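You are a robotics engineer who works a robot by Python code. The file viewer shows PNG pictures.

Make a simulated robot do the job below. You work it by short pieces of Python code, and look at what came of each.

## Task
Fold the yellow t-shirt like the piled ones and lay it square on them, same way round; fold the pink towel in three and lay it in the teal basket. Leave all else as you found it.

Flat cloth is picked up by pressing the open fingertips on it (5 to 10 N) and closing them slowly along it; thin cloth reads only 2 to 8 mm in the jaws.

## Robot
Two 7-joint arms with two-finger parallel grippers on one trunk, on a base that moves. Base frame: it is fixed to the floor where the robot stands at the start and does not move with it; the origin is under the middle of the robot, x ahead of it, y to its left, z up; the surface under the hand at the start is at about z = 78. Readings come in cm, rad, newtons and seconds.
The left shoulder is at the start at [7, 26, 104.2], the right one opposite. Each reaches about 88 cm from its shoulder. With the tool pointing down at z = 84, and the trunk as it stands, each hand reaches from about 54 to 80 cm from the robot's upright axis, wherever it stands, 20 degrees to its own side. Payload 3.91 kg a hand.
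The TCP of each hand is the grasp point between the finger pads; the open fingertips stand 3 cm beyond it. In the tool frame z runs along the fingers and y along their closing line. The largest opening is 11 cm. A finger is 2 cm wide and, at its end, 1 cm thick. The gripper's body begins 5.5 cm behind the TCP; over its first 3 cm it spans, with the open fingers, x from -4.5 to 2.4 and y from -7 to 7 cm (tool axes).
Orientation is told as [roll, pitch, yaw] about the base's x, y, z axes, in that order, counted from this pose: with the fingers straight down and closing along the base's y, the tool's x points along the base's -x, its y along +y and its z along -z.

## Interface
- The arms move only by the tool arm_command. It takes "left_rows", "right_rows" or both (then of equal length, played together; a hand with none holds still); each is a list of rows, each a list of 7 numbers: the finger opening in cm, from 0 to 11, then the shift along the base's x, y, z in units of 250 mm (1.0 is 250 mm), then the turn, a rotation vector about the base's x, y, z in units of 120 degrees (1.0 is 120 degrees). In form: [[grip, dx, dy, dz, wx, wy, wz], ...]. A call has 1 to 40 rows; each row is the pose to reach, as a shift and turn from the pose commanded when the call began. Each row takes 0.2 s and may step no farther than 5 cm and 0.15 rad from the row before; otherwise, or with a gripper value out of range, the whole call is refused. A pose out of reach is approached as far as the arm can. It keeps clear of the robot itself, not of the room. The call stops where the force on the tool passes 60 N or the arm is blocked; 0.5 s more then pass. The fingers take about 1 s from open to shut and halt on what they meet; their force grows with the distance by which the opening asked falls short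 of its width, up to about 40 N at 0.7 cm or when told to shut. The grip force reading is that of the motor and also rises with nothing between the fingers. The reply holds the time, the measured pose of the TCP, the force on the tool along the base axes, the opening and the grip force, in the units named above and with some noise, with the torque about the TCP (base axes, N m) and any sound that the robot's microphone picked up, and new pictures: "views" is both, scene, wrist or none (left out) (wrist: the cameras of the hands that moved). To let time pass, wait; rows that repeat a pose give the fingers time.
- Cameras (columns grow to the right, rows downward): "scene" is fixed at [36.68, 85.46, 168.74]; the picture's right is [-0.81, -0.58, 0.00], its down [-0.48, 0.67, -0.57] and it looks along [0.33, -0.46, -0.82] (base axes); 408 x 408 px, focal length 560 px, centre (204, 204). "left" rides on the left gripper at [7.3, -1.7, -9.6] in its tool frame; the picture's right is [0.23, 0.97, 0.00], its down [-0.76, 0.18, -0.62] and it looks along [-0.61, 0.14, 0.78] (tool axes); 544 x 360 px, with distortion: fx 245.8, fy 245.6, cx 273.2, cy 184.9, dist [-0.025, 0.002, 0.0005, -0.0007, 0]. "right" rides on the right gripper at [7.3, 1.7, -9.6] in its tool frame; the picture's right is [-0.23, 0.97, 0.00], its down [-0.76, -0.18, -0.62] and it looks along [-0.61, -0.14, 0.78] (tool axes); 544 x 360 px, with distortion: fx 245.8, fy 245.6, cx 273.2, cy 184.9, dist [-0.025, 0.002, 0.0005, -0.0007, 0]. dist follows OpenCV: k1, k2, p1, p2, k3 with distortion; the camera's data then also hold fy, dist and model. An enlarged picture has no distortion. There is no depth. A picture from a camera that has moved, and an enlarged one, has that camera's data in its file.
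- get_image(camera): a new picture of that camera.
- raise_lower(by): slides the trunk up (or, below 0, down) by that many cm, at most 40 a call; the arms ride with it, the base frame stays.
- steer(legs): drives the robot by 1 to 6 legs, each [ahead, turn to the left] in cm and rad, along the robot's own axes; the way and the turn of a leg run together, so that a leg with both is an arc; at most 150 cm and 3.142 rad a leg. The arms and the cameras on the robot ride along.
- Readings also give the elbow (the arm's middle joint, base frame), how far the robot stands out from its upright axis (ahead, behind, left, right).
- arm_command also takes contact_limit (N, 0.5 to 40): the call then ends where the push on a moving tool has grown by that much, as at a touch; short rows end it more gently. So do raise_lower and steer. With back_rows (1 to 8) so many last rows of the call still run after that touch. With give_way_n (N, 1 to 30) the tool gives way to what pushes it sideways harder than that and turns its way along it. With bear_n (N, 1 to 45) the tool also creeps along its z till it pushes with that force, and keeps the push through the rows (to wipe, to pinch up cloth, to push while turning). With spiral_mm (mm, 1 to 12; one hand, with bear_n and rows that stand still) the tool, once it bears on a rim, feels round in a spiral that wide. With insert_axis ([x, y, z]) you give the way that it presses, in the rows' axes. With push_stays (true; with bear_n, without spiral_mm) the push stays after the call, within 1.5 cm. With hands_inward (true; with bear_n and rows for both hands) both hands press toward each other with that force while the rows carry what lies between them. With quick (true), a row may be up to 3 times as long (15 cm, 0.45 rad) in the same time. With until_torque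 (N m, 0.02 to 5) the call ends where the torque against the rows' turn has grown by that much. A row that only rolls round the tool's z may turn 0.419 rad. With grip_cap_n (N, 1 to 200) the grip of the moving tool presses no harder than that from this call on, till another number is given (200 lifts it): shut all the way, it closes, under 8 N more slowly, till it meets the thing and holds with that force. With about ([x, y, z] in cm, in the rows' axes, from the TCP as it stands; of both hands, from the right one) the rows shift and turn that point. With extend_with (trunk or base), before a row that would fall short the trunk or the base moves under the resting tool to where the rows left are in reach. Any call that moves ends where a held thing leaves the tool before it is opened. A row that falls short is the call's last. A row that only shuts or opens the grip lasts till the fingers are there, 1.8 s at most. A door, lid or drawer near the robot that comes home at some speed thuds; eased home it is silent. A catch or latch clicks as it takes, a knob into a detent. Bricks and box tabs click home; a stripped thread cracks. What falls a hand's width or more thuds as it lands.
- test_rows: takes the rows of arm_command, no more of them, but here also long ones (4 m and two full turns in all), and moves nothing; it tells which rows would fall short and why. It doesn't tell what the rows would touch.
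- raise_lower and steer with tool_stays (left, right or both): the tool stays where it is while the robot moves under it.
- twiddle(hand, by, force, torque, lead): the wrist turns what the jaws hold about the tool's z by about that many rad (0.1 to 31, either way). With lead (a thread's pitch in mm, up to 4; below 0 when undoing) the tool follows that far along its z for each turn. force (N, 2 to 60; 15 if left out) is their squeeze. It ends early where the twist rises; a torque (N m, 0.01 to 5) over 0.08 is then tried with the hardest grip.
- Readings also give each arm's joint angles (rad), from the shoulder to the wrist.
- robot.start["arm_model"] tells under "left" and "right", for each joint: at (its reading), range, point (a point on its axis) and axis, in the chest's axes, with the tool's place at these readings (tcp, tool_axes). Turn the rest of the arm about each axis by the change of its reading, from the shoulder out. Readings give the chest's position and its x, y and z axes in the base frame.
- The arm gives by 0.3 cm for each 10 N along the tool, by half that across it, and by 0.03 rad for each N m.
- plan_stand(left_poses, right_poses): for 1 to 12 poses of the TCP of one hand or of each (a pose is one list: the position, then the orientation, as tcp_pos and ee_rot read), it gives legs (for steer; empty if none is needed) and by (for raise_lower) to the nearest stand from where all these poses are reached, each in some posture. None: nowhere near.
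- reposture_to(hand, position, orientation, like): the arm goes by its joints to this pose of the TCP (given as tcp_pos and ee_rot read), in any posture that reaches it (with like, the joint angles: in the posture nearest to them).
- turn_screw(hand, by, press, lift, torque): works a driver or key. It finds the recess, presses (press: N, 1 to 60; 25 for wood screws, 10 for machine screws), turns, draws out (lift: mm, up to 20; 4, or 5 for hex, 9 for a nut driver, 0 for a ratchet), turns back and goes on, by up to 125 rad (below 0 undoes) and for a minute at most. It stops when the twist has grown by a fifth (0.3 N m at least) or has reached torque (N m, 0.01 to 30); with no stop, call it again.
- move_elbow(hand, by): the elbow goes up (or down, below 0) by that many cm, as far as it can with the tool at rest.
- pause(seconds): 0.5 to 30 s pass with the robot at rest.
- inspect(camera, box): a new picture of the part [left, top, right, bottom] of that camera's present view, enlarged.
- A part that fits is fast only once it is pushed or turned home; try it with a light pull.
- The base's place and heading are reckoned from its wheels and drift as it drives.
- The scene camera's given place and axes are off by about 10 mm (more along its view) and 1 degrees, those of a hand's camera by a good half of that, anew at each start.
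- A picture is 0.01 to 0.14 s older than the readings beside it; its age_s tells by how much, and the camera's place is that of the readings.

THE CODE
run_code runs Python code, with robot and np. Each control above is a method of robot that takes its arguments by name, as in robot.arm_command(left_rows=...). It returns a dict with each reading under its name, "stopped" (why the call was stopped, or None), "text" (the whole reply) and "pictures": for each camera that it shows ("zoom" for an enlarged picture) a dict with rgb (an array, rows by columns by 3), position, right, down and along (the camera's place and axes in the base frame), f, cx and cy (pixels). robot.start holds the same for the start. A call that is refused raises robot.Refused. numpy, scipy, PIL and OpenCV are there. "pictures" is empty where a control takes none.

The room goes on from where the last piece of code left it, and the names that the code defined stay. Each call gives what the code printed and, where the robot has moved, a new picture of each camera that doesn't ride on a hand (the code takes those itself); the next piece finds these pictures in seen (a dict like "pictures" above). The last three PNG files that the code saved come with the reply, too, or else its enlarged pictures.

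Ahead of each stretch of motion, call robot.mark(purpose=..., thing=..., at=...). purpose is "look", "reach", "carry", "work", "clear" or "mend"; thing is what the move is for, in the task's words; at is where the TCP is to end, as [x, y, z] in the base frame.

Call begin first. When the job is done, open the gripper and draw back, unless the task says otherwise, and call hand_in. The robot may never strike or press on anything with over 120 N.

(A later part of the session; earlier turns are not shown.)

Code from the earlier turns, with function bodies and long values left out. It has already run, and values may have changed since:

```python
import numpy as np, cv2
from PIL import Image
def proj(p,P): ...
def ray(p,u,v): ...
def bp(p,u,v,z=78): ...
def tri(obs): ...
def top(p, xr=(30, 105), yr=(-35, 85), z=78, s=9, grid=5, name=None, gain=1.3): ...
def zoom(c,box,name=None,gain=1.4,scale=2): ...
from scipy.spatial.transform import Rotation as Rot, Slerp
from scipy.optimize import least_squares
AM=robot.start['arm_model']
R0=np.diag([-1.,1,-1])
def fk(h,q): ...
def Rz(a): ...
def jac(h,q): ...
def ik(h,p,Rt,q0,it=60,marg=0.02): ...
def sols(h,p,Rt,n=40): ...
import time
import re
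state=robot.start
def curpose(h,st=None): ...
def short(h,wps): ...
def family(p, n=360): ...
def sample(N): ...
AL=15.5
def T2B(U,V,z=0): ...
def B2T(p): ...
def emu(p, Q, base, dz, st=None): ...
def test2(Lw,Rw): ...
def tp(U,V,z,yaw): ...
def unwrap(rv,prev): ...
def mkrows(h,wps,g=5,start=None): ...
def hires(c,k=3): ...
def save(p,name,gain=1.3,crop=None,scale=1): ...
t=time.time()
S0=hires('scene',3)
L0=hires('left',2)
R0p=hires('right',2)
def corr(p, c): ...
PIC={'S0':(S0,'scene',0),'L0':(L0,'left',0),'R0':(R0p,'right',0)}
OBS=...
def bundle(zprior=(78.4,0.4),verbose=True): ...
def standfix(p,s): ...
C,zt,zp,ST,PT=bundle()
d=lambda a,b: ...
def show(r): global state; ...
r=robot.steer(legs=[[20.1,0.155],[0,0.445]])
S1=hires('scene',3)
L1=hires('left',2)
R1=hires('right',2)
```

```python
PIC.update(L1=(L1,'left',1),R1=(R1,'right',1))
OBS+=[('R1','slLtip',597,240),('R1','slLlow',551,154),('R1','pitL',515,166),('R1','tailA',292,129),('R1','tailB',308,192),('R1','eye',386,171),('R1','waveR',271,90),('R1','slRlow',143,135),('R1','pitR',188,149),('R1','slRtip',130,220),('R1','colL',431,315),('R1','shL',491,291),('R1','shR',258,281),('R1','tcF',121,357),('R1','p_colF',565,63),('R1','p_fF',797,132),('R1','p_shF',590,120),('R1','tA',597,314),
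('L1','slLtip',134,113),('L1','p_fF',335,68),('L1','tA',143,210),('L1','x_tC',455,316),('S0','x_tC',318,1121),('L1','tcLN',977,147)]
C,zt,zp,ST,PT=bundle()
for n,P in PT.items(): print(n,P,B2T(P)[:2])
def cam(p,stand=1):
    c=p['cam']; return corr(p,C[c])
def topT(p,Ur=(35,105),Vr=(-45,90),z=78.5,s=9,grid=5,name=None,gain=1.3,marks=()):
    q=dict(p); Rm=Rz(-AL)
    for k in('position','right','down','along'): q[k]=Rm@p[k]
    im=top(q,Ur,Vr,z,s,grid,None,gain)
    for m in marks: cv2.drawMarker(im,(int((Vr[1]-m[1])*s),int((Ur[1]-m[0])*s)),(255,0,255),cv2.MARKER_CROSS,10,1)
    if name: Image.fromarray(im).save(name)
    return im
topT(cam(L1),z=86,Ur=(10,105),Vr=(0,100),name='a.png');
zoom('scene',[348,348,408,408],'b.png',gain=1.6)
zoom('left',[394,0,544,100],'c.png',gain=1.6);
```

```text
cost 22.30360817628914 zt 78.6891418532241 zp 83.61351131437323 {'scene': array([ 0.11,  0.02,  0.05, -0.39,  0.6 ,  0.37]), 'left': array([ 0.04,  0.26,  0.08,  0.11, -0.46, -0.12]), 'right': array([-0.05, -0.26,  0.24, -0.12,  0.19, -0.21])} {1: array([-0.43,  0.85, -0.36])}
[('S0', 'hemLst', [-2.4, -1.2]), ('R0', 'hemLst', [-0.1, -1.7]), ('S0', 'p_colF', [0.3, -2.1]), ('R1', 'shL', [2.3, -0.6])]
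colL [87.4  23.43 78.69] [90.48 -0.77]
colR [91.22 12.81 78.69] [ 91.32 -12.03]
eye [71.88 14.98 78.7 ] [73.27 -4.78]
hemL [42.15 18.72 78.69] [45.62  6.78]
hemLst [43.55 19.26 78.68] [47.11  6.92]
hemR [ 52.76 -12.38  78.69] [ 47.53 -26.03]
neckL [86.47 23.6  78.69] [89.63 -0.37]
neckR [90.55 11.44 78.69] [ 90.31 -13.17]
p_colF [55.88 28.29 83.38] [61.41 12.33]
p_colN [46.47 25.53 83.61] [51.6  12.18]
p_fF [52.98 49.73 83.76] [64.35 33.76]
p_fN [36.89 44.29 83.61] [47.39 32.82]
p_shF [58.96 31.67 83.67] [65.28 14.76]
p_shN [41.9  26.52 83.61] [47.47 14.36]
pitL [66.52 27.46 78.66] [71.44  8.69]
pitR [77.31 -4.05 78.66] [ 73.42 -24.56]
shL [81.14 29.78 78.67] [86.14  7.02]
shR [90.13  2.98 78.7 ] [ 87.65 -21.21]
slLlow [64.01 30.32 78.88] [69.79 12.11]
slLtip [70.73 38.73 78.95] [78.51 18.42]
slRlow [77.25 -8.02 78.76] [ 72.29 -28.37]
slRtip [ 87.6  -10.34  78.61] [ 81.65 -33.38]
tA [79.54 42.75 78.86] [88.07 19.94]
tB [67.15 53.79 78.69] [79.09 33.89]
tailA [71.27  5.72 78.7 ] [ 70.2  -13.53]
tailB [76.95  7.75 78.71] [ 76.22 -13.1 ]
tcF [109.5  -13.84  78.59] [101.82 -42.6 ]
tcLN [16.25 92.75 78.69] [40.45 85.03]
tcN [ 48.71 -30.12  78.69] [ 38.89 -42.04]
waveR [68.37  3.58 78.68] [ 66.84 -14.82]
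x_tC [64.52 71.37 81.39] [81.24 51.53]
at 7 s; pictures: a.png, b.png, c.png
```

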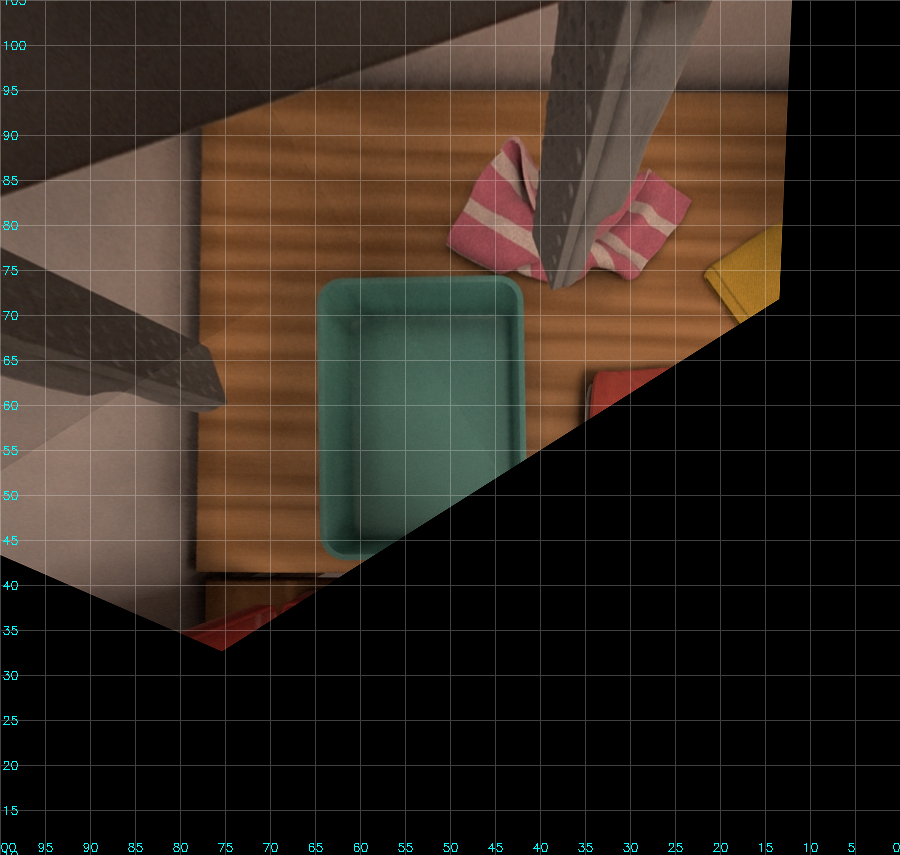

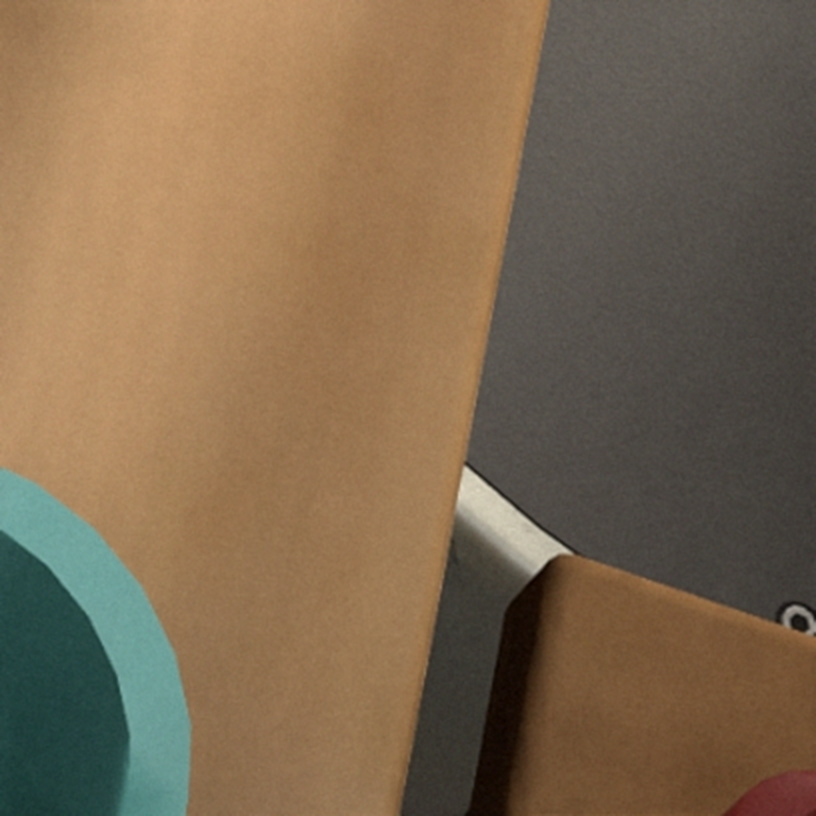

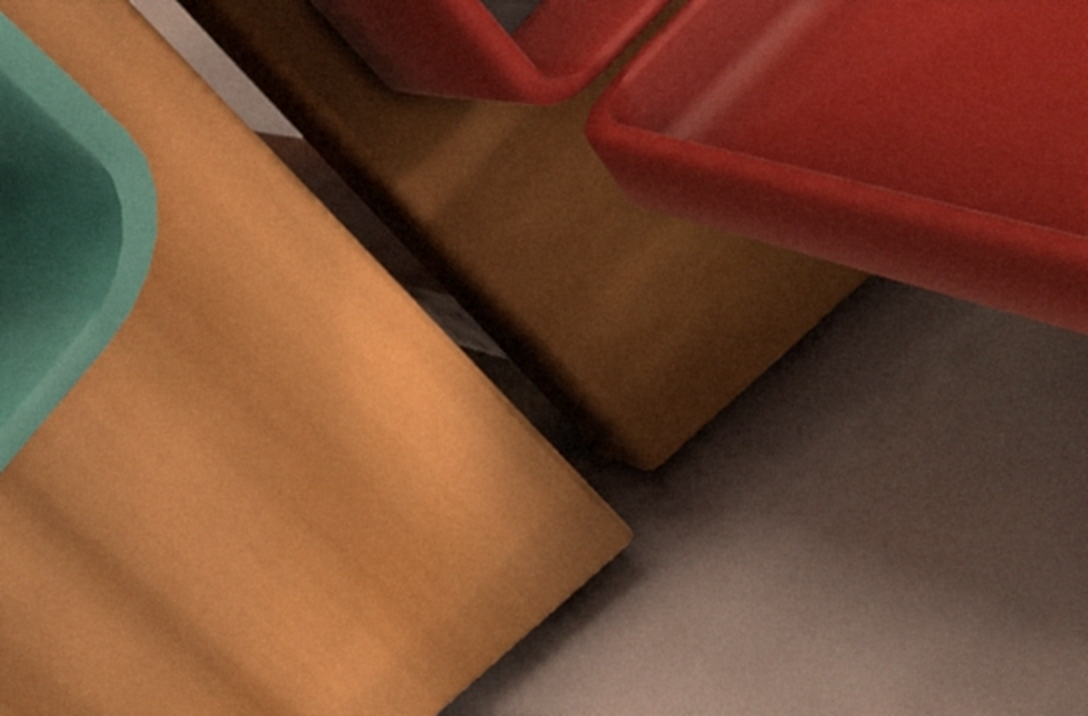

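```python
from scipy.interpolate import PchipInterpolator
SF=ST[1].copy(); SC=np.array([20.,2,0])
def toOdo(P): return Rz(-SF[2])@(np.asarray(P,float)-SC-[SF[0],SF[1],0])+SC
def toTrue(P): return Rz(SF[2])@(np.asarray(P,float)-SC)+SC+[SF[0],SF[1],0]
def cam(p):
    q=corr(p,C[p['cam']]); return q if p['cam']=='scene' else standfix(q,SF)
def pose(v):  # U,V,z,yaw,tu,tv,grip in the true table frame
    Q=Rz(AL-SF[2])@Rot.from_rotvec(np.radians([v[4],v[5],0])).as_matrix()@Rz(v[3])
    return (toOdo(T2B(*v[:3])),Q,float(np.clip(v[6],0,11)))
YAW={'left':19.,'right':19.}; GRIP={'left':11.,'right':11.}
def now(h):
    p,Q=curpose(h); Qt=Rz(SF[2]-AL)@Q; zz=Qt[:,2]
    ax=np.cross([0,0,1],zz); s=np.linalg.norm(ax); rv=ax/s*np.arctan2(s,zz[2]) if s>1e-9 else np.zeros(3)
    Y=Rot.from_rotvec(-rv).as_matrix()@Qt; y=np.degrees(np.arctan2(Y[1,0],Y[0,0]))
    y+=360*np.round((YAW[h]-y)/360)
    return np.r_[B2T(toTrue(p)),y,np.degrees(rv[:2]),GRIP[h]]
def traj(W,step=4.0,rot=7.8,ease=True,n=None):
    # W: dict hand -> list of waypoints (same count); smooth path from the present pose
    hs=list(W); A={h:np.array([now(h)]+[np.array(w,float) for w in W[h]]) for h in hs}
    def cost(B): 
        D=np.diff(B,axis=0); return np.maximum(np.linalg.norm(D[:,:3],axis=1)/step,np.linalg.norm(D[:,3:6],axis=1)/rot)
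    c=np.maximum(np.max([cost(A[h]) for h in hs],0),0.3); s=np.r_[0,np.cumsum(c)]
    f={h:PchipInterpolator(s,A[h]) for h in hs}
    ss=np.linspace(0,s[-1],600); cc=np.r_[0,np.cumsum(np.max([cost(f[h](ss)) for h in hs],0)+1e-6)]
    N=n or int(np.ceil(cc[-1]+(1.5 if ease else 0)))
    w=np.ones(N)
    if ease and N>=4: w[0]=0.5;w[-1]=0.35;w[-2]=0.75
    u=np.interp(np.cumsum(w)/w.sum()*cc[-1],cc,ss)
    return {h:f[h](u) for h in hs}
def rows_of(TR): return {h+'_rows':mkrows(h,[pose(v) for v in TR[h]]) for h in TR}
def test(TR):
    n=len(next(iter(TR.values())))
    if n>40:
        idx=np.unique(np.linspace(0,n-1,40).round().astype(int)); TR={h:TR[h][idx] for h in TR}
    return robot.test_rows(**rows_of(TR))['text']
def run(TR,quiet=False,**kw):
    global state
    n=len(next(iter(TR.values())))
    for a in range(0,n,40):
        part={h:TR[h][a:a+40] for h in TR}
        r=robot.arm_command(**rows_of(part),**kw); state=r
        for h in TR: YAW[h]=part[h][-1][3];GRIP[h]=part[h][-1][6]
        if r['stopped']: break
    if not quiet: rep(r)
    return r
def rep(r):
    global state
    state=r
    print('t',r['t'],'stopped',r['stopped'],'base',r.get('robot x, y, heading'),'chest z',r['chest position'][2])
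    for h in('left','right'):
        print(h,now(h)[:6],'F',r[h+'_force'],'open',r[h+'_opening'],'gf',r[h+'_grip_force'])
        print('    q',r[h+'_joint angles'],'elbow T',B2T(toTrue(r[h+'_elbow'])))
    extra=[l for l in r['text'].split('\n') if not re.match(r'(t:|(left|right)_(tcp|ee|force:|wrist|opening|grip|joint|elbow)|trunk travel|robot x|stands out|chest )',l)]
    if extra: print(extra)
def mark(purpose,thing,v): robot.mark(purpose=purpose,thing=thing,at=[round(float(a),1) for a in toOdo(T2B(*v[:3]))])
print(now('left'),now('right'))
TR=traj({'left':[[52,22,104,-80,0,0,8],[48,-1.1,90,-176.1,0,0,5]],'right':[[76,4,106,-80,0,0,8],[86.5,1.6,90,-176.1,0,0,5]]})
print(len(TR['left']),test(TR))
if 'every row' in test(TR):
    mark('reach','yellow t-shirt',[48,-1.1,81.5])
    run(TR)
    S2=hires('scene',3);L2=hires('left',2);R2=hires('right',2)
    save(S2,'a.png',scale=.8);save(L2,'b.png');save(R2,'c.png')
```

```text
[ 57.43  48.85 117.74  18.92   0.     0.    11.  ] [ 63.41  11.03 122.28  18.92   0.     0.    11.  ]
27 every row is in reach
t 12.5 stopped None base [20.34, 1.77, 0.609] chest z 123.95
left [  47.97   -1.08   90.01 -175.83    0.17    0.01] F [0.0, -0.1, -0.2] open 5.0 gf 0.0
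    q [1.667, -0.387, -1.937, 1.997, -1.169, -0.079, 0.52] elbow T [ 55.61  18.79 126.1 ]
right [  86.5     1.57   90.02 -175.83    0.15    0.3 ] F [-0.2, 0.0, 0.1] open 5.0 gf 0.2
    q [1.639, 0.138, -2.145, 1.009, -1.112, 0.356, -0.38] elbow T [ 71.62 -15.59 124.9 ]
["left joints allow a turn about the tool's z of: [3.491, -2.443]", "right joints allow a turn about the tool's z of: [3.665, -2.793]"]
at 13 s; pictures: scene, a.png, b.png, c.png
```

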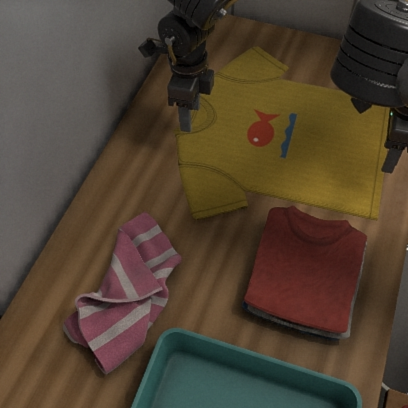

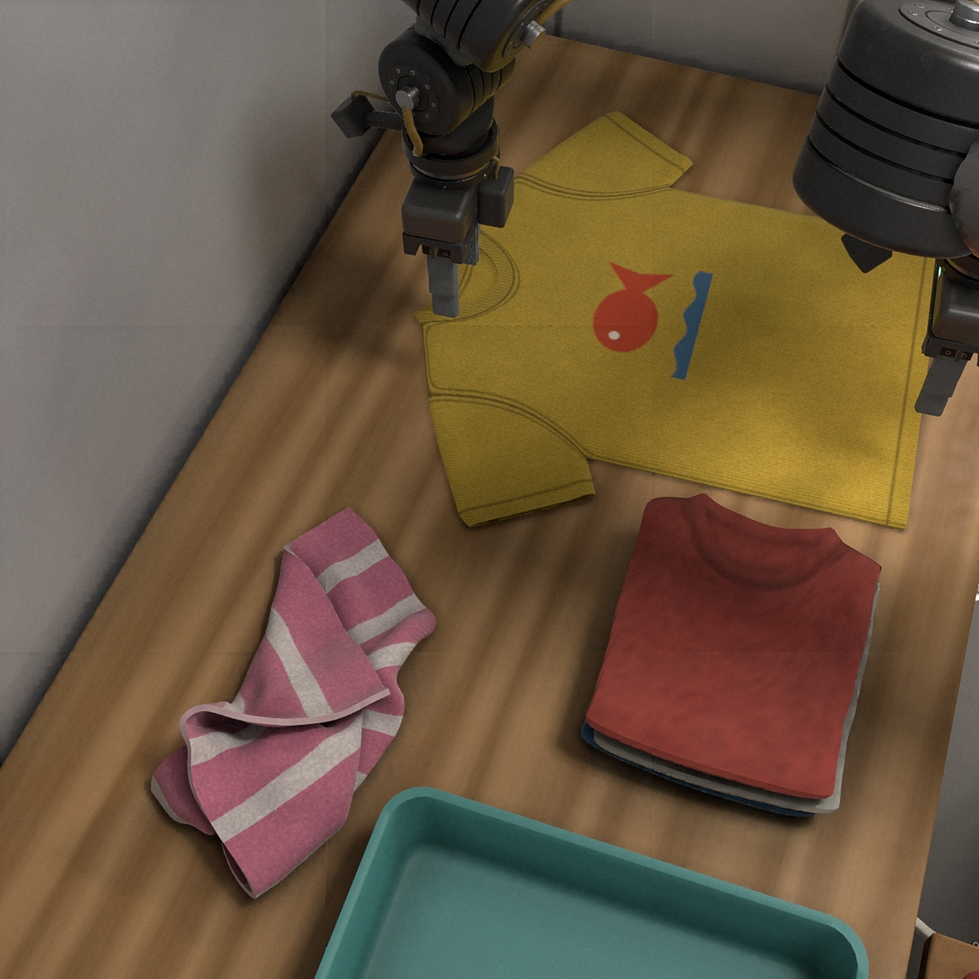

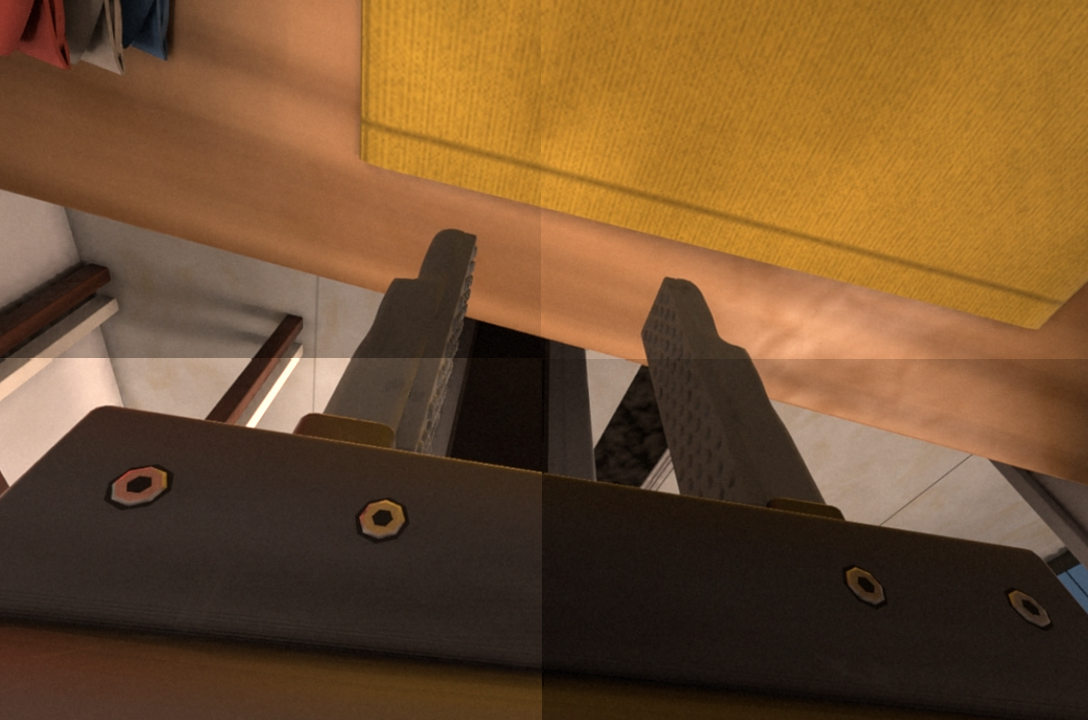

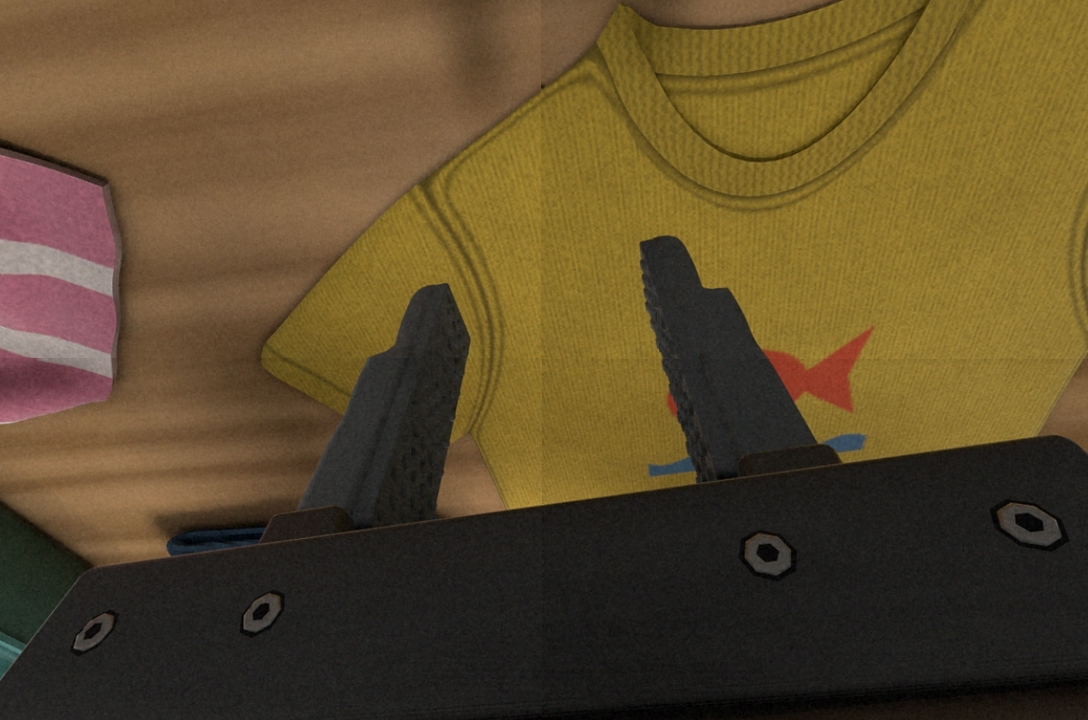

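```python
PIC.update(L2=(L2,'left',1),R2=(R2,'right',1))
OBS+=[('L2','hemL',361,160),('L2','hemR',1038,329),('L2','hemLst',361,122),('R2','colL',621,4),('R2','shL',414,186),('R2','neckL',596,42),('R2','slLtip',260,356),('R2','pitL',472,433),('R2','tailB',875,325),('R2','tailA',853,413),('R2','tA',106,186)]
C,zt,zp,ST,PT=bundle(); SF=ST[1].copy()
for n in ('hemL','hemR','colL','colR','neckL','neckR','shL','shR','pitL','pitR','p_fF','p_fN','p_shF','p_shN','p_colF','p_colN'): print(n,B2T(PT[n]))
TT={n:B2T(P)[:2] for n,P in PT.items()}
print(now('left'),now('right'))
a=topT(cam(L2),Ur=(38,58),Vr=(-30,20),z=zt,s=20,marks=[(48,-1.1)])
b=topT(cam(R2),Ur=(72,96),Vr=(-30,20),z=zt,s=20,marks=[(86.5,1.6)])
Image.fromarray(np.vstack([b,a])).save('a.png')
zoom('left',[0,0,120,80],'b.png');
zoom('right',[60,230,180,310],'c.png',gain=2.0);
```

```text
cost 41.157534391412156 zt 78.53415408879296 zp 83.25708091787823 {'scene': array([-0.01, -0.12, -1.43, -0.27,  0.21,  0.41]), 'left': array([ 0.05,  0.48,  0.5 , -0.41, -0.8 , -0.36]), 'right': array([ 0.05,  0.09,  0.46, -0.62, -0.29, -0.28])} {1: array([-0.35,  0.34, -0.01])}
[('S0', 'pitL', [1.9, -0.0]), ('S0', 'tailA', [1.6, 0.2]), ('S0', 'hemLst', [-1.5, -1.6]), ('R0', 'hemLst', [0.6, -5.0]), ('S0', 'colL', [-0.6, -4.1]), ('R1', 'slLtip', [0.6, 1.6]), ('R1', 'colL', [-2.8, 1.1]), ('R1', 'shL', [4.1, 0.0])]
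hemL [46.08  6.45 78.54]
hemR [ 48.17 -26.76  78.53]
colL [92.08 -1.89 78.45]
colR [ 92.69 -12.77  78.53]
neckL [91.13 -0.98 78.5 ]
neckR [ 91.66 -13.93  78.53]
shL [87.26  6.91 78.59]
shR [ 88.96 -22.09  78.55]
pitL [72.27  8.29 78.5 ]
pitR [ 74.47 -25.43  78.51]
p_fF [65.06 33.61 83.38]
p_fN [47.75 32.77 83.26]
p_shF [66.07 14.42 83.32]
p_shN [47.9  13.96 83.26]
p_colF [62.13 11.98 83.03]
p_colN [52.11 11.74 83.26]
[  47.89   -1.42   90.01 -175.48    0.17    0.01    5.  ] [  86.41    1.47   90.02 -175.48    0.15    0.3     5.  ]
at 13 s; pictures: a.png, b.png, c.png
```

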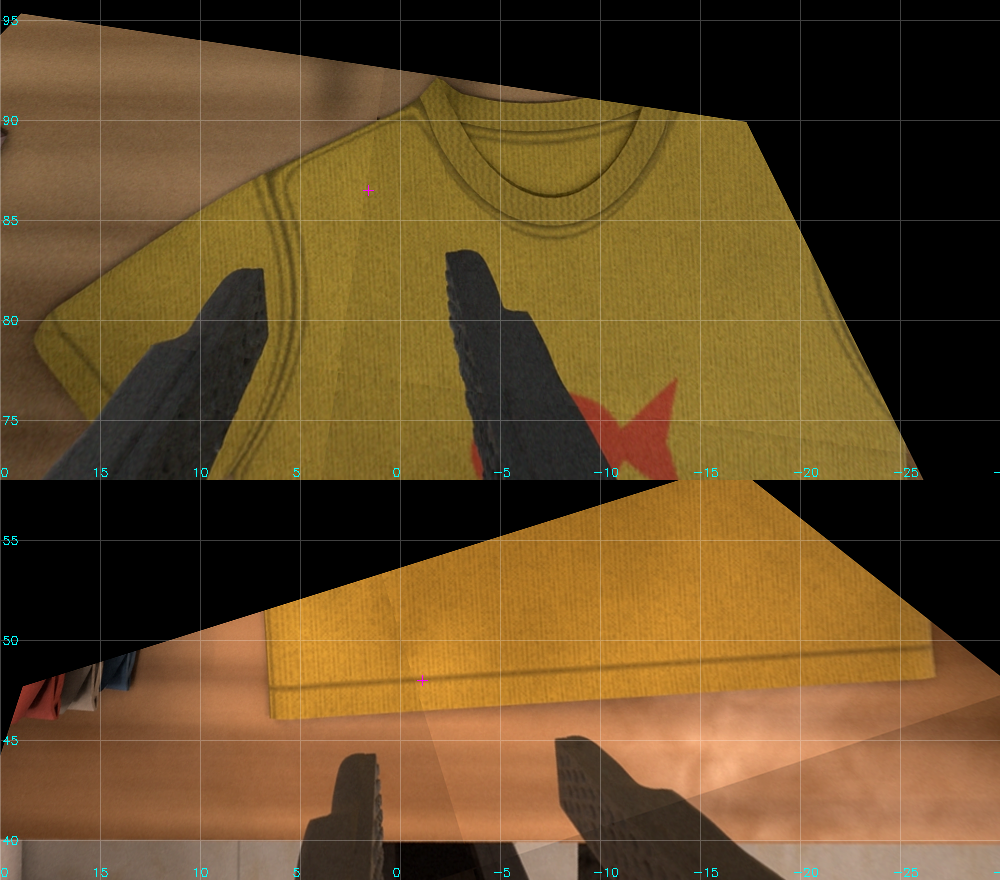

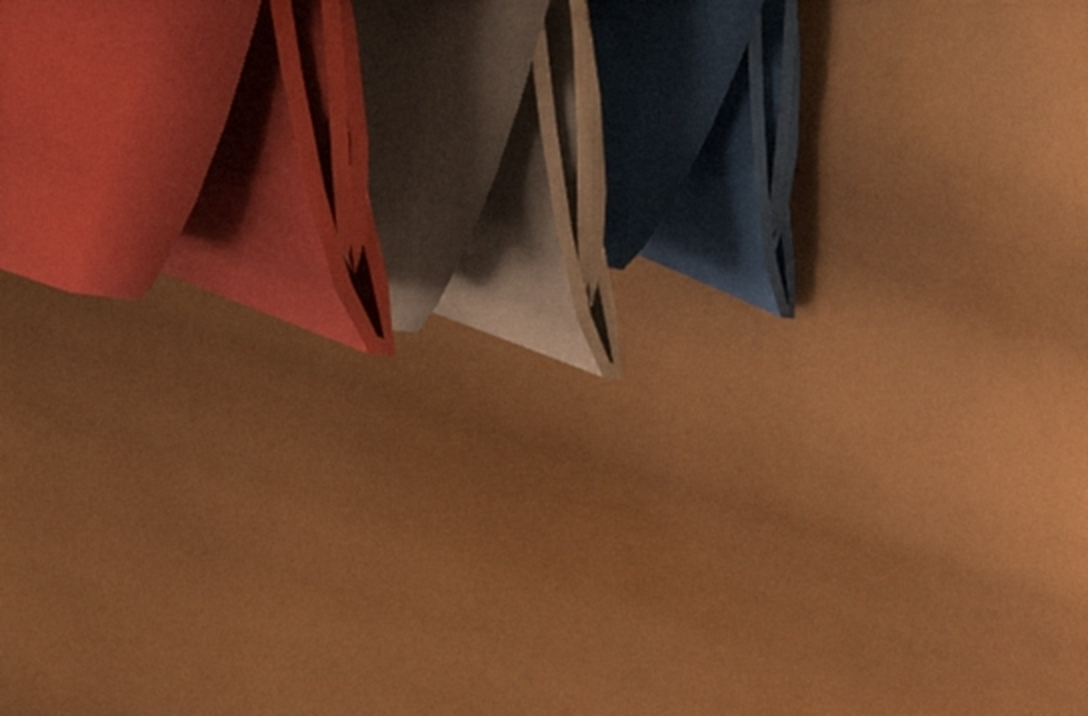

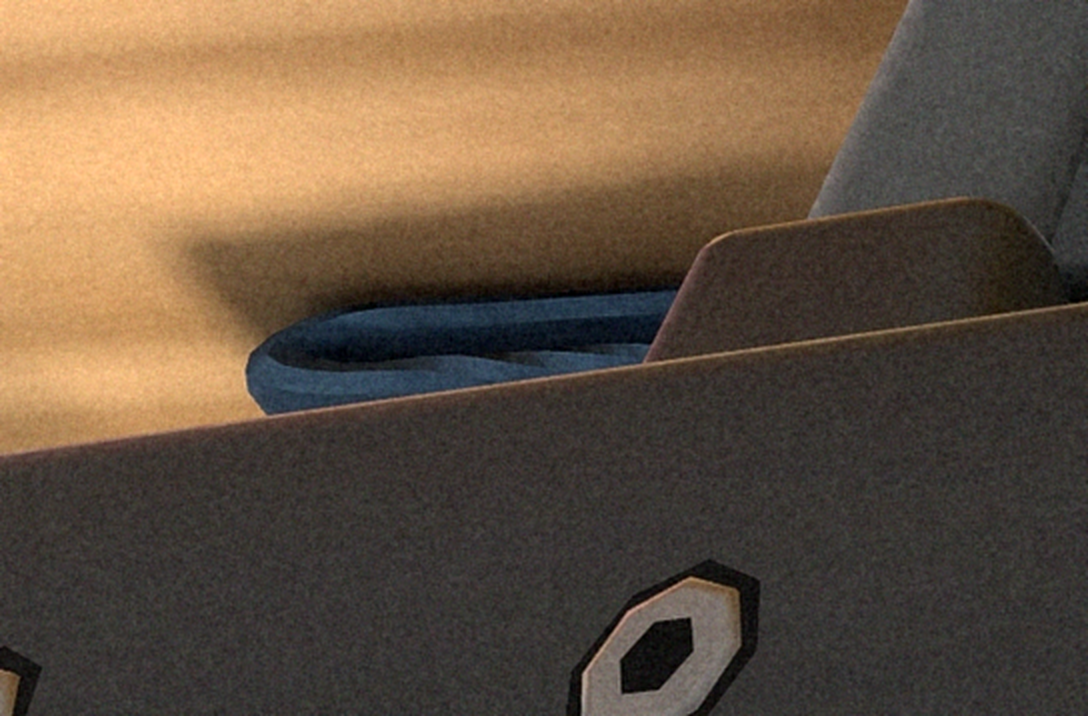

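```python
mark('reach','yellow t-shirt',[48.4,-1.35,81.5])
TR=traj({'left':[[48.4,-1.35,82.3,-176.1,0,0,5]],'right':[[87.2,1.3,82.3,-176.1,0,0,5]]},step=3)
run(TR)
def still(hs,grips,**kw):
    r=robot.arm_command(**{h+'_rows':[[float(g),0,0,0,0,0,0] for g in grips] for h in hs},**kw)
    for h in hs: GRIP[h]=grips[-1]
    rep(r); return r
r=still(['left','right'],[5]*7,bear_n=7)
def shots(k=2,sc=True,names=('a.png','b.png','c.png')):
    global Sx,Lx,Rx
    Sx=hires('scene',3);Lx=hires('left',k);Rx=hires('right',k)
    save(Sx,names[0],scale=.8);save(Lx,names[1]);save(Rx,names[2])
shots()
```

```text
t 14.1 stopped None base [20.34, 1.78, 0.609] chest z 124.21
left [  48.41   -1.32   82.25 -176.51   -0.12    0.11] F [0.1, 0.0, -0.1] open 5.0 gf 0.0
    q [1.426, -0.367, -2.047, 1.831, -1.19, -0.236, 0.337] elbow T [ 55.09  19.22 117.9 ]
right [  87.19    1.3    82.3  -176.51   -0.22   -0.13] F [-0.1, 0.1, 0.2] open 5.0 gf 0.1
    q [1.478, 0.061, -2.222, 0.785, -1.014, 0.372, -0.433] elbow T [ 70.46 -13.28 118.9 ]
["left joints allow a turn about the tool's z of: [3.316, -2.618]", "right joints allow a turn about the tool's z of: [4.189, -2.793]"]
t 15.6 stopped None base [20.34, 1.78, 0.609] chest z 124.25
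left [  48.41   -1.36   81.25 -176.51   -0.11   -0.12] F [0.5, 1.3, 7.4] open 5.0 gf 0.3
    q [1.405, -0.368, -2.068, 1.803, -1.178, -0.25, 0.314] elbow T [ 54.87  19.17 117.1 ]
right [  87.17    1.38   81.22 -176.51   -0.21   -0.24] F [-0.8, -1.8, 8.7] open 5.0 gf 0.1
    q [1.45, 0.042, -2.239, 0.733, -0.998, 0.387, -0.447] elbow T [ 70.02 -12.64 117.8 ]
['left_mean force: [0.17, 0.23, 1.21]', 'right_mean force: [-0.05, -0.3, 1.92]', "left joints allow a turn about the tool's z of: [3.316, -2.618]", "right joints allow a turn about the tool's z of: [4.189, -2.793]"]
at 16 s; pictures: scene, a.png, b.png, c.png
```

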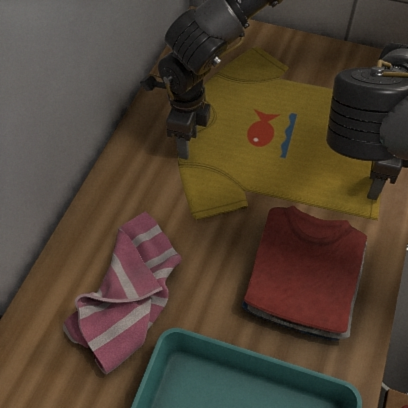

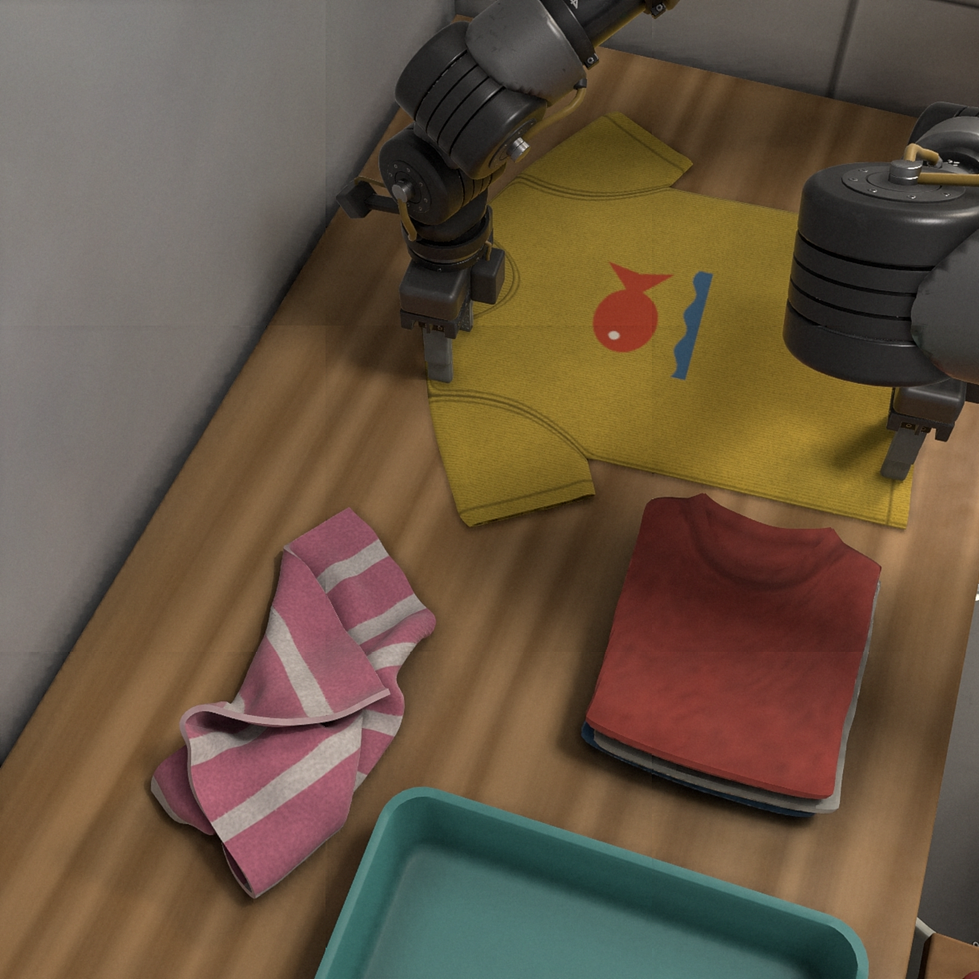

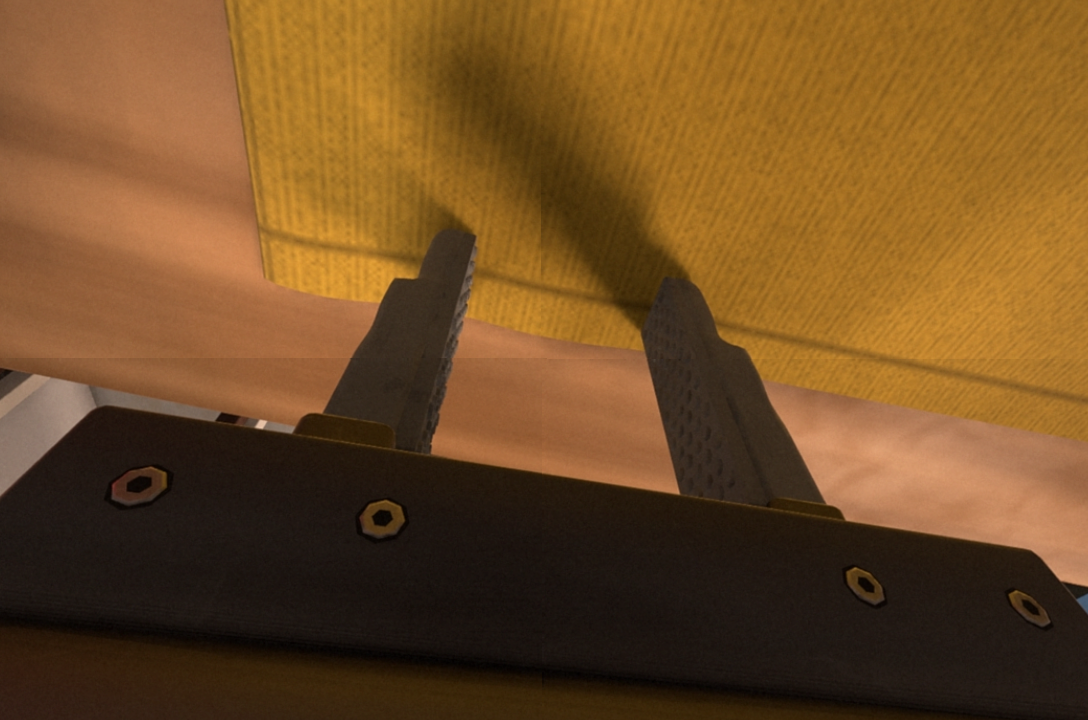

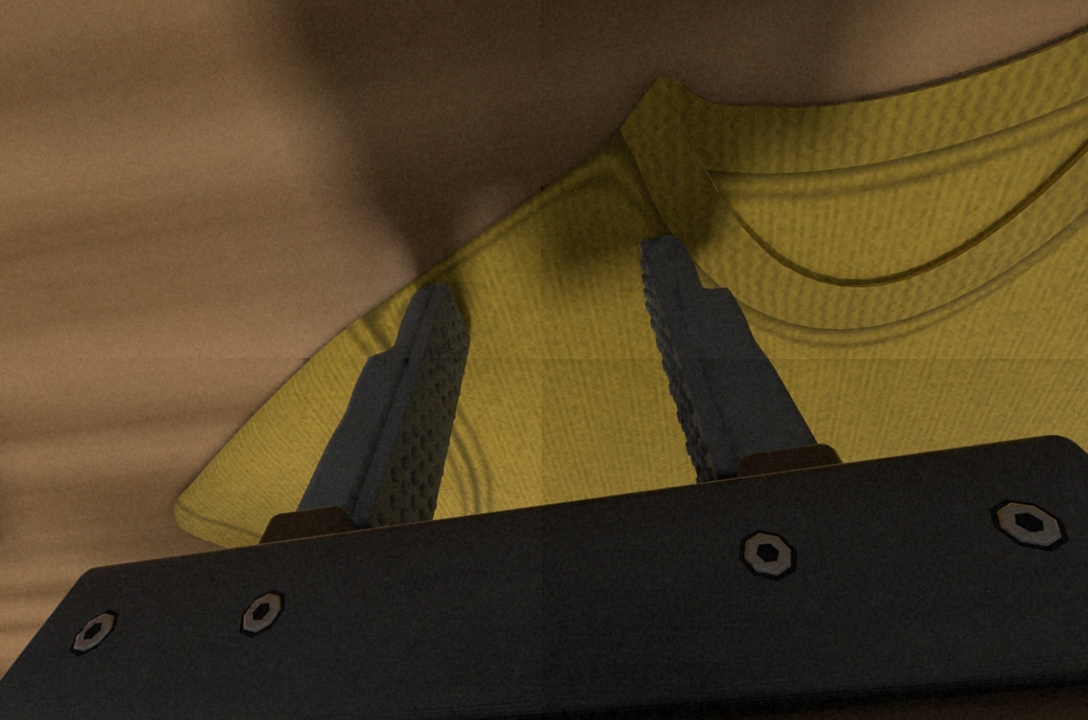

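```python
r=still(['left','right'],[4.5,4,3.5,3,2.5,2,1.5,1,0.5,0,0],bear_n=7)
shots()
```

```text
t 24.9 stopped None base [20.34, 1.78, 0.609] chest z 124.21
left [  48.38   -1.41   81.27 -176.51   -0.17   -0.01] F [1.7, -0.1, 5.8] open 0.4 gf 40.5
    q [1.403, -0.367, -2.063, 1.806, -1.178, -0.251, 0.314] elbow T [ 54.9   19.27 117.  ]
right [  87.22    1.41   81.24 -176.22   -0.16   -0.24] F [-1.2, -1.3, 6.1] open 0.5 gf 5.6
    q [1.452, 0.04, -2.239, 0.731, -1.0, 0.387, -0.452] elbow T [ 70.05 -12.54 117.8 ]
['left_mean force: [1.04, 0.13, 6.93]', 'right_mean force: [0.2, -0.53, 7.03]', "left joints allow a turn about the tool's z of: [3.316, -2.618]", "right joints allow a turn about the tool's z of: [4.189, -2.793]"]
at 25 s; pictures: scene, a.png, b.png, c.png
```

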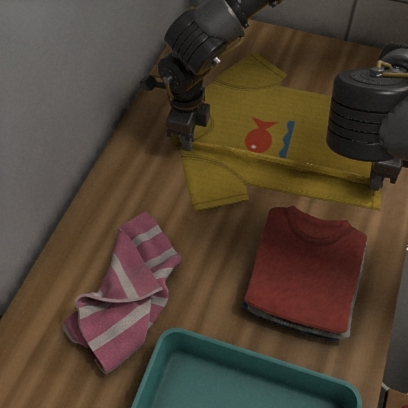

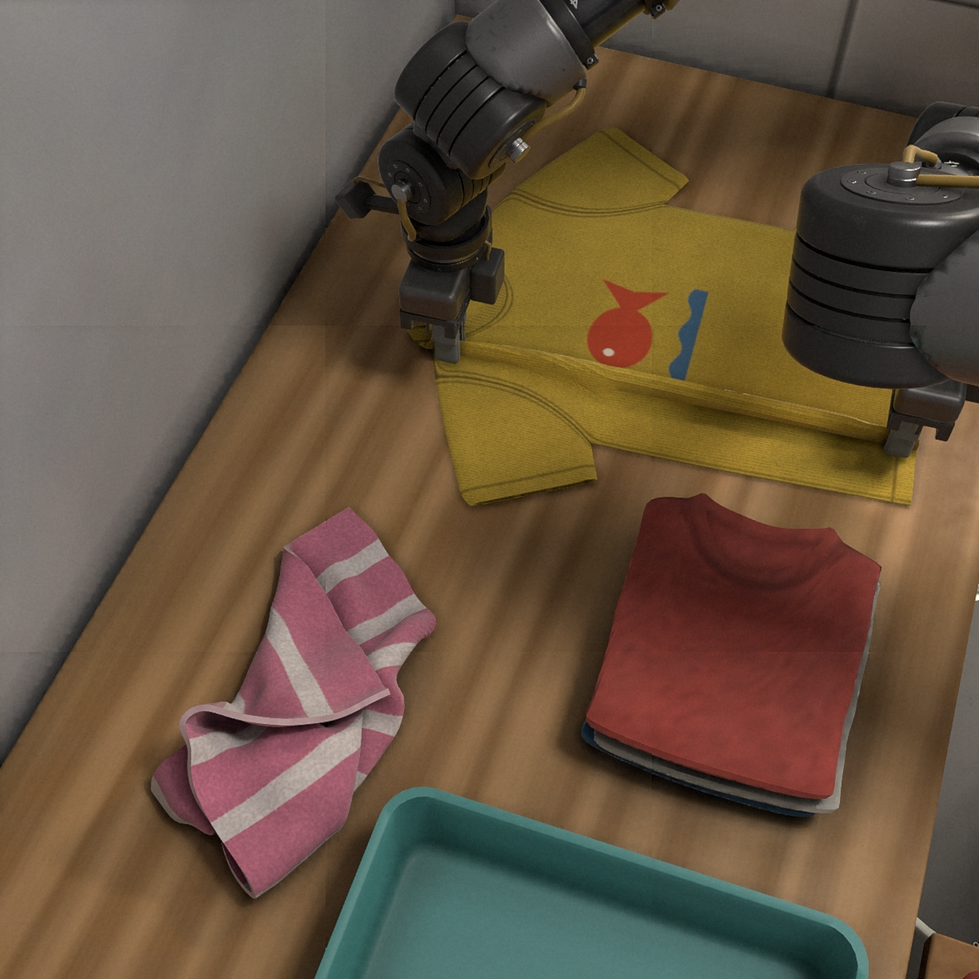

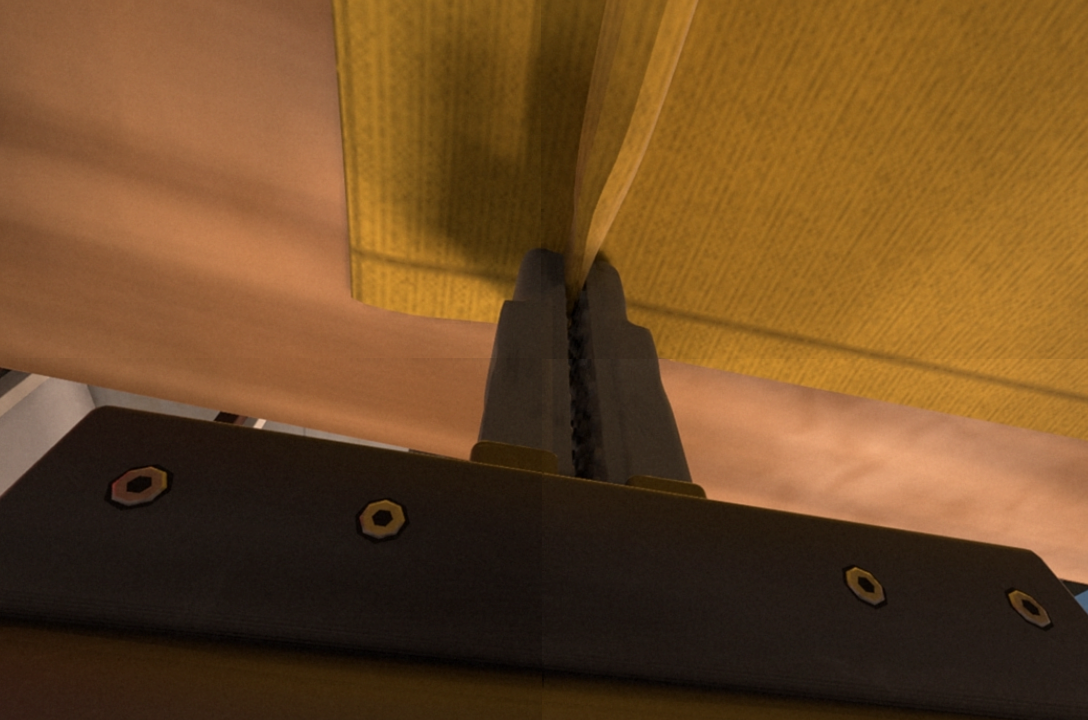

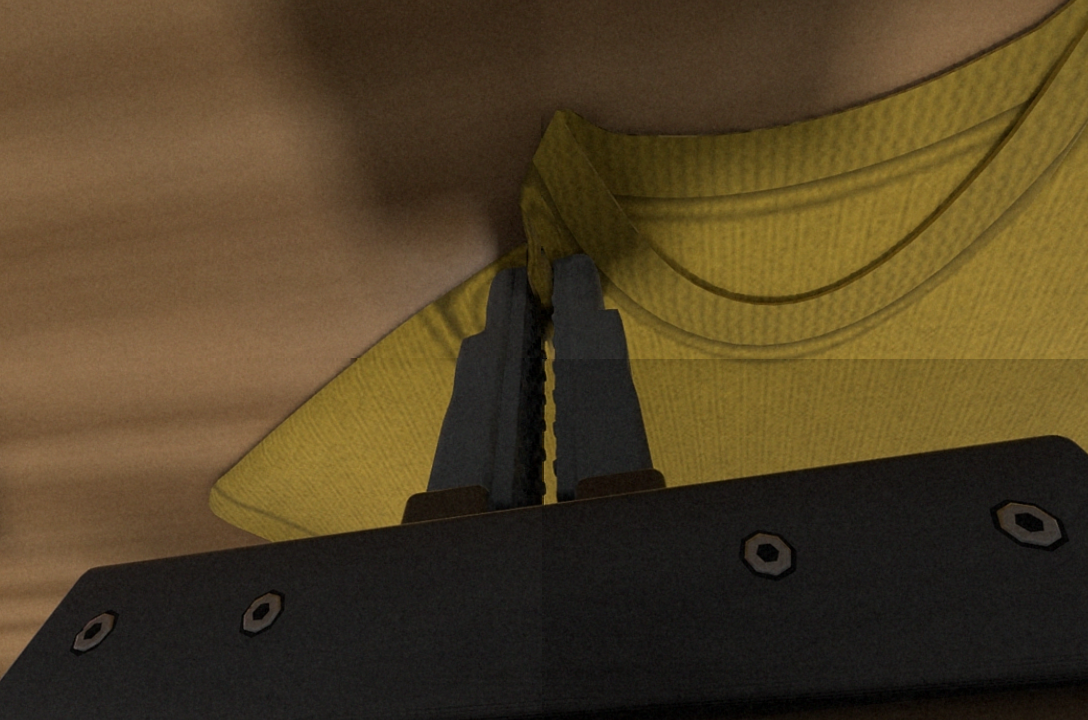

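```python
def baseT(st=None):
    st=st or state
    bx,by,bh=st['robot x, y, heading']; return np.r_[B2T(toTrue([bx,by,0]))[:2],np.degrees(bh)+SF[2]-AL]
def tochest(v,base,cz):
    Rb=Rz(base[2]); Q=Rot.from_rotvec(np.radians([v[4],v[5],0])).as_matrix()@Rz(v[3])
    return Rb.T@(np.array(v[:3])-[base[0],base[1],cz]), Rb.T@Q@R0
def simarm(h,path,q0,base,cz):
    q=np.array(q0,float);out=[]
    for v in path:
        p,Rt=tochest(v,base,cz); q,e,pts=ik(h,p,Rt,q)
        out.append(np.r_[q,e,Rz(base[2])@pts[3]+[base[0],base[1],cz]])
    return np.array(out)
B=baseT();print(B)
def lin(W,n=12): 
    W=np.array(W,float);return np.vstack([np.linspace(a,b,n)[1:] for a,b in zip(W[:-1],W[1:])])
o=simarm('right',lin([[63.4,11,122.3,19,0,0],[76,4,106,-80,0,0],[86.5,1.6,90,-176,0,0],[87.2,1.4,81.2,-176,0,0]]),AM['right']['at'],B,124.2);print(o[[21,-1]])
o=simarm('left',lin([[57.4,48.8,117.7,19,0,0],[52,22,104,-80,0,0],[48,-1,90,-176,0,0],[48.4,-1.4,81.2,-176,0,0]]),AM['left']['at'],B,124.2);print(o[[21,-1]])
HL=np.linalg.norm(now('right')[:2]-now('left')[:2])/2;print('half',HL)
def ridge(c,a,z,g=0,tR=0,tilt=0):
    d=np.array([np.cos(np.radians(a)),np.sin(np.radians(a))]); w=np.array([-d[1],d[0]]); c=np.array(c,float)
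    # tR: right wrist leans toward the hem ; tilt: wrists lean toward +w
    return {'left':[*(c-HL*d),z,a-180.4,*(-tilt*d),g],'right':[*(c+HL*d),z,a-180.4,*(-tR*w-tilt*d),g]}
def spin(v,base,dpsi):
    v=np.array(v,float);Rr=Rz(dpsi)[:2,:2];v[:2]=Rr@(v[:2]-base[:2])+base[:2];v[3]+=dpsi;v[4:6]=Rr@v[4:6];return v
for a,Lp in ((-120,(89,13.5)),(-113,(88,15)),(-106,(87,15.5))):
  d=np.array([np.cos(np.radians(a)),np.sin(np.radians(a))]); w=np.array([-d[1],d[0]]); c=np.array(Lp)+HL*d
  print('a',a,'right hand',c+HL*d,'pile gap',c@w-17.7-np.array([66.5,13])@w)
  for psi in (-4,-12):
    for tR in (0,18):
        fin=ridge(c-14*w,a,117,tR=tR); pre=spin(fin['right'],B,B[2]-psi)
        o1=simarm('right',lin([now('right')[:6],ridge((68.5,-3),-5,108)['right'][:6],pre[:6]]),state['right_joint angles'],B,124.2)
        P=[fin,ridge(c-w*6,a,115,tR=tR),ridge(c-w*19,a,99,tR=tR),ridge(c-w*7,a,90,tR=tR),ridge(c,a,82,tR=tR)]
        o2=simarm('right',lin([p['right'][:6] for p in P]),o1[-1,:7],[B[0],B[1],psi],124.2)
        print('  psi',psi,'tR',tR,'err',o1[:,7].max().round(1),o2[:,7].max().round(1),'elbowV',o2[[0,10,21,32,43],9],'q3',o2[[0,21,43],2])
```

```text
[19.83 -3.3  19.39]
[[  1.69   0.11  -2.31   1.07  -0.96   0.44  -0.26   0.    71.41 -14.9  126.73]
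 [  1.5    0.04  -2.39   0.83  -0.86   0.46  -0.31   0.    70.39 -12.54 119.32]]
[[  1.66  -0.38  -1.95   1.99  -1.16  -0.09   0.5    0.    55.43  19.01 126.2 ]
 [  1.41  -0.38  -2.07   1.8   -1.17  -0.24   0.33   0.01  54.84  18.97 117.3 ]]
half 19.469841422055804
a -120 right hand [ 69.53 -20.22] pile gap 1.5355715851498815
  psi -4 tR 0 err 0.0 0.0 elbowV [-37.98 -40.29 -31.62 -38.77 -39.42] q3 [-1.52 -1.74 -2.  ]
  psi -4 tR 18 err 0.0 0.0 elbowV [-29.89 -30.76 -25.02 -28.79 -28.21] q3 [-1.79 -1.9  -2.34]
  psi -12 tR 0 err 0.0 0.0 elbowV [-37.46 -39.   -32.97 -38.16 -37.68] q3 [-1.52 -1.72 -2.03]
  psi -12 tR 18 err 0.0 0.0 elbowV [-28.39 -28.48 -25.4  -27.65 -26.02] q3 [-1.81 -1.9  -2.4 ]
a -113 right hand [ 72.79 -20.84] pile gap 1.3093920922489204
  psi -4 tR 0 err 0.0 0.0 elbowV [-39.66 -40.38 -35.23 -39.59 -38.37] q3 [-1.58 -1.77 -2.02]
  psi -4 tR 18 err 0.0 0.0 elbowV [-30.57 -30.15 -27.01 -28.92 -26.93] q3 [-1.87 -1.95 -2.38]
  psi -12 tR 0 err 0.0 0.0 elbowV [-38.77 -38.67 -36.11 -38.56 -36.12] q3 [-1.59 -1.75 -2.06]
  psi -12 tR 18 err 0.0 0.0 elbowV [-28.86 -27.55 -27.21 -27.52 -24.26] q3 [-1.88 -1.95 -2.48]
a -106 right hand [ 76.27 -21.93] pile gap 1.316771377193028
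  psi -4 tR 0 err 0.0 0.0 elbowV [-41.33 -40.34 -39.22 -40.32 -37.05] q3 [-1.66 -1.81 -2.06]
  psi -4 tR 18 err 0.0 0.0 elbowV [-31.6  -29.85 -29.62 -29.41 -25.81] q3 [-1.96 -2.01 -2.43]
  psi -12 tR 0 err 0.0 0.0 elbowV [-40.01 -38.11 -39.49 -38.81 -33.99] q3 [-1.66 -1.79 -2.11]
  psi -12 tR 18 err 0.0 0.0 elbowV [-29.69 -26.93 -29.58 -27.73 -22.36] q3 [-1.96 -2.   -2.55]
at 25 s; pictures: none, as the robot has not moved
```

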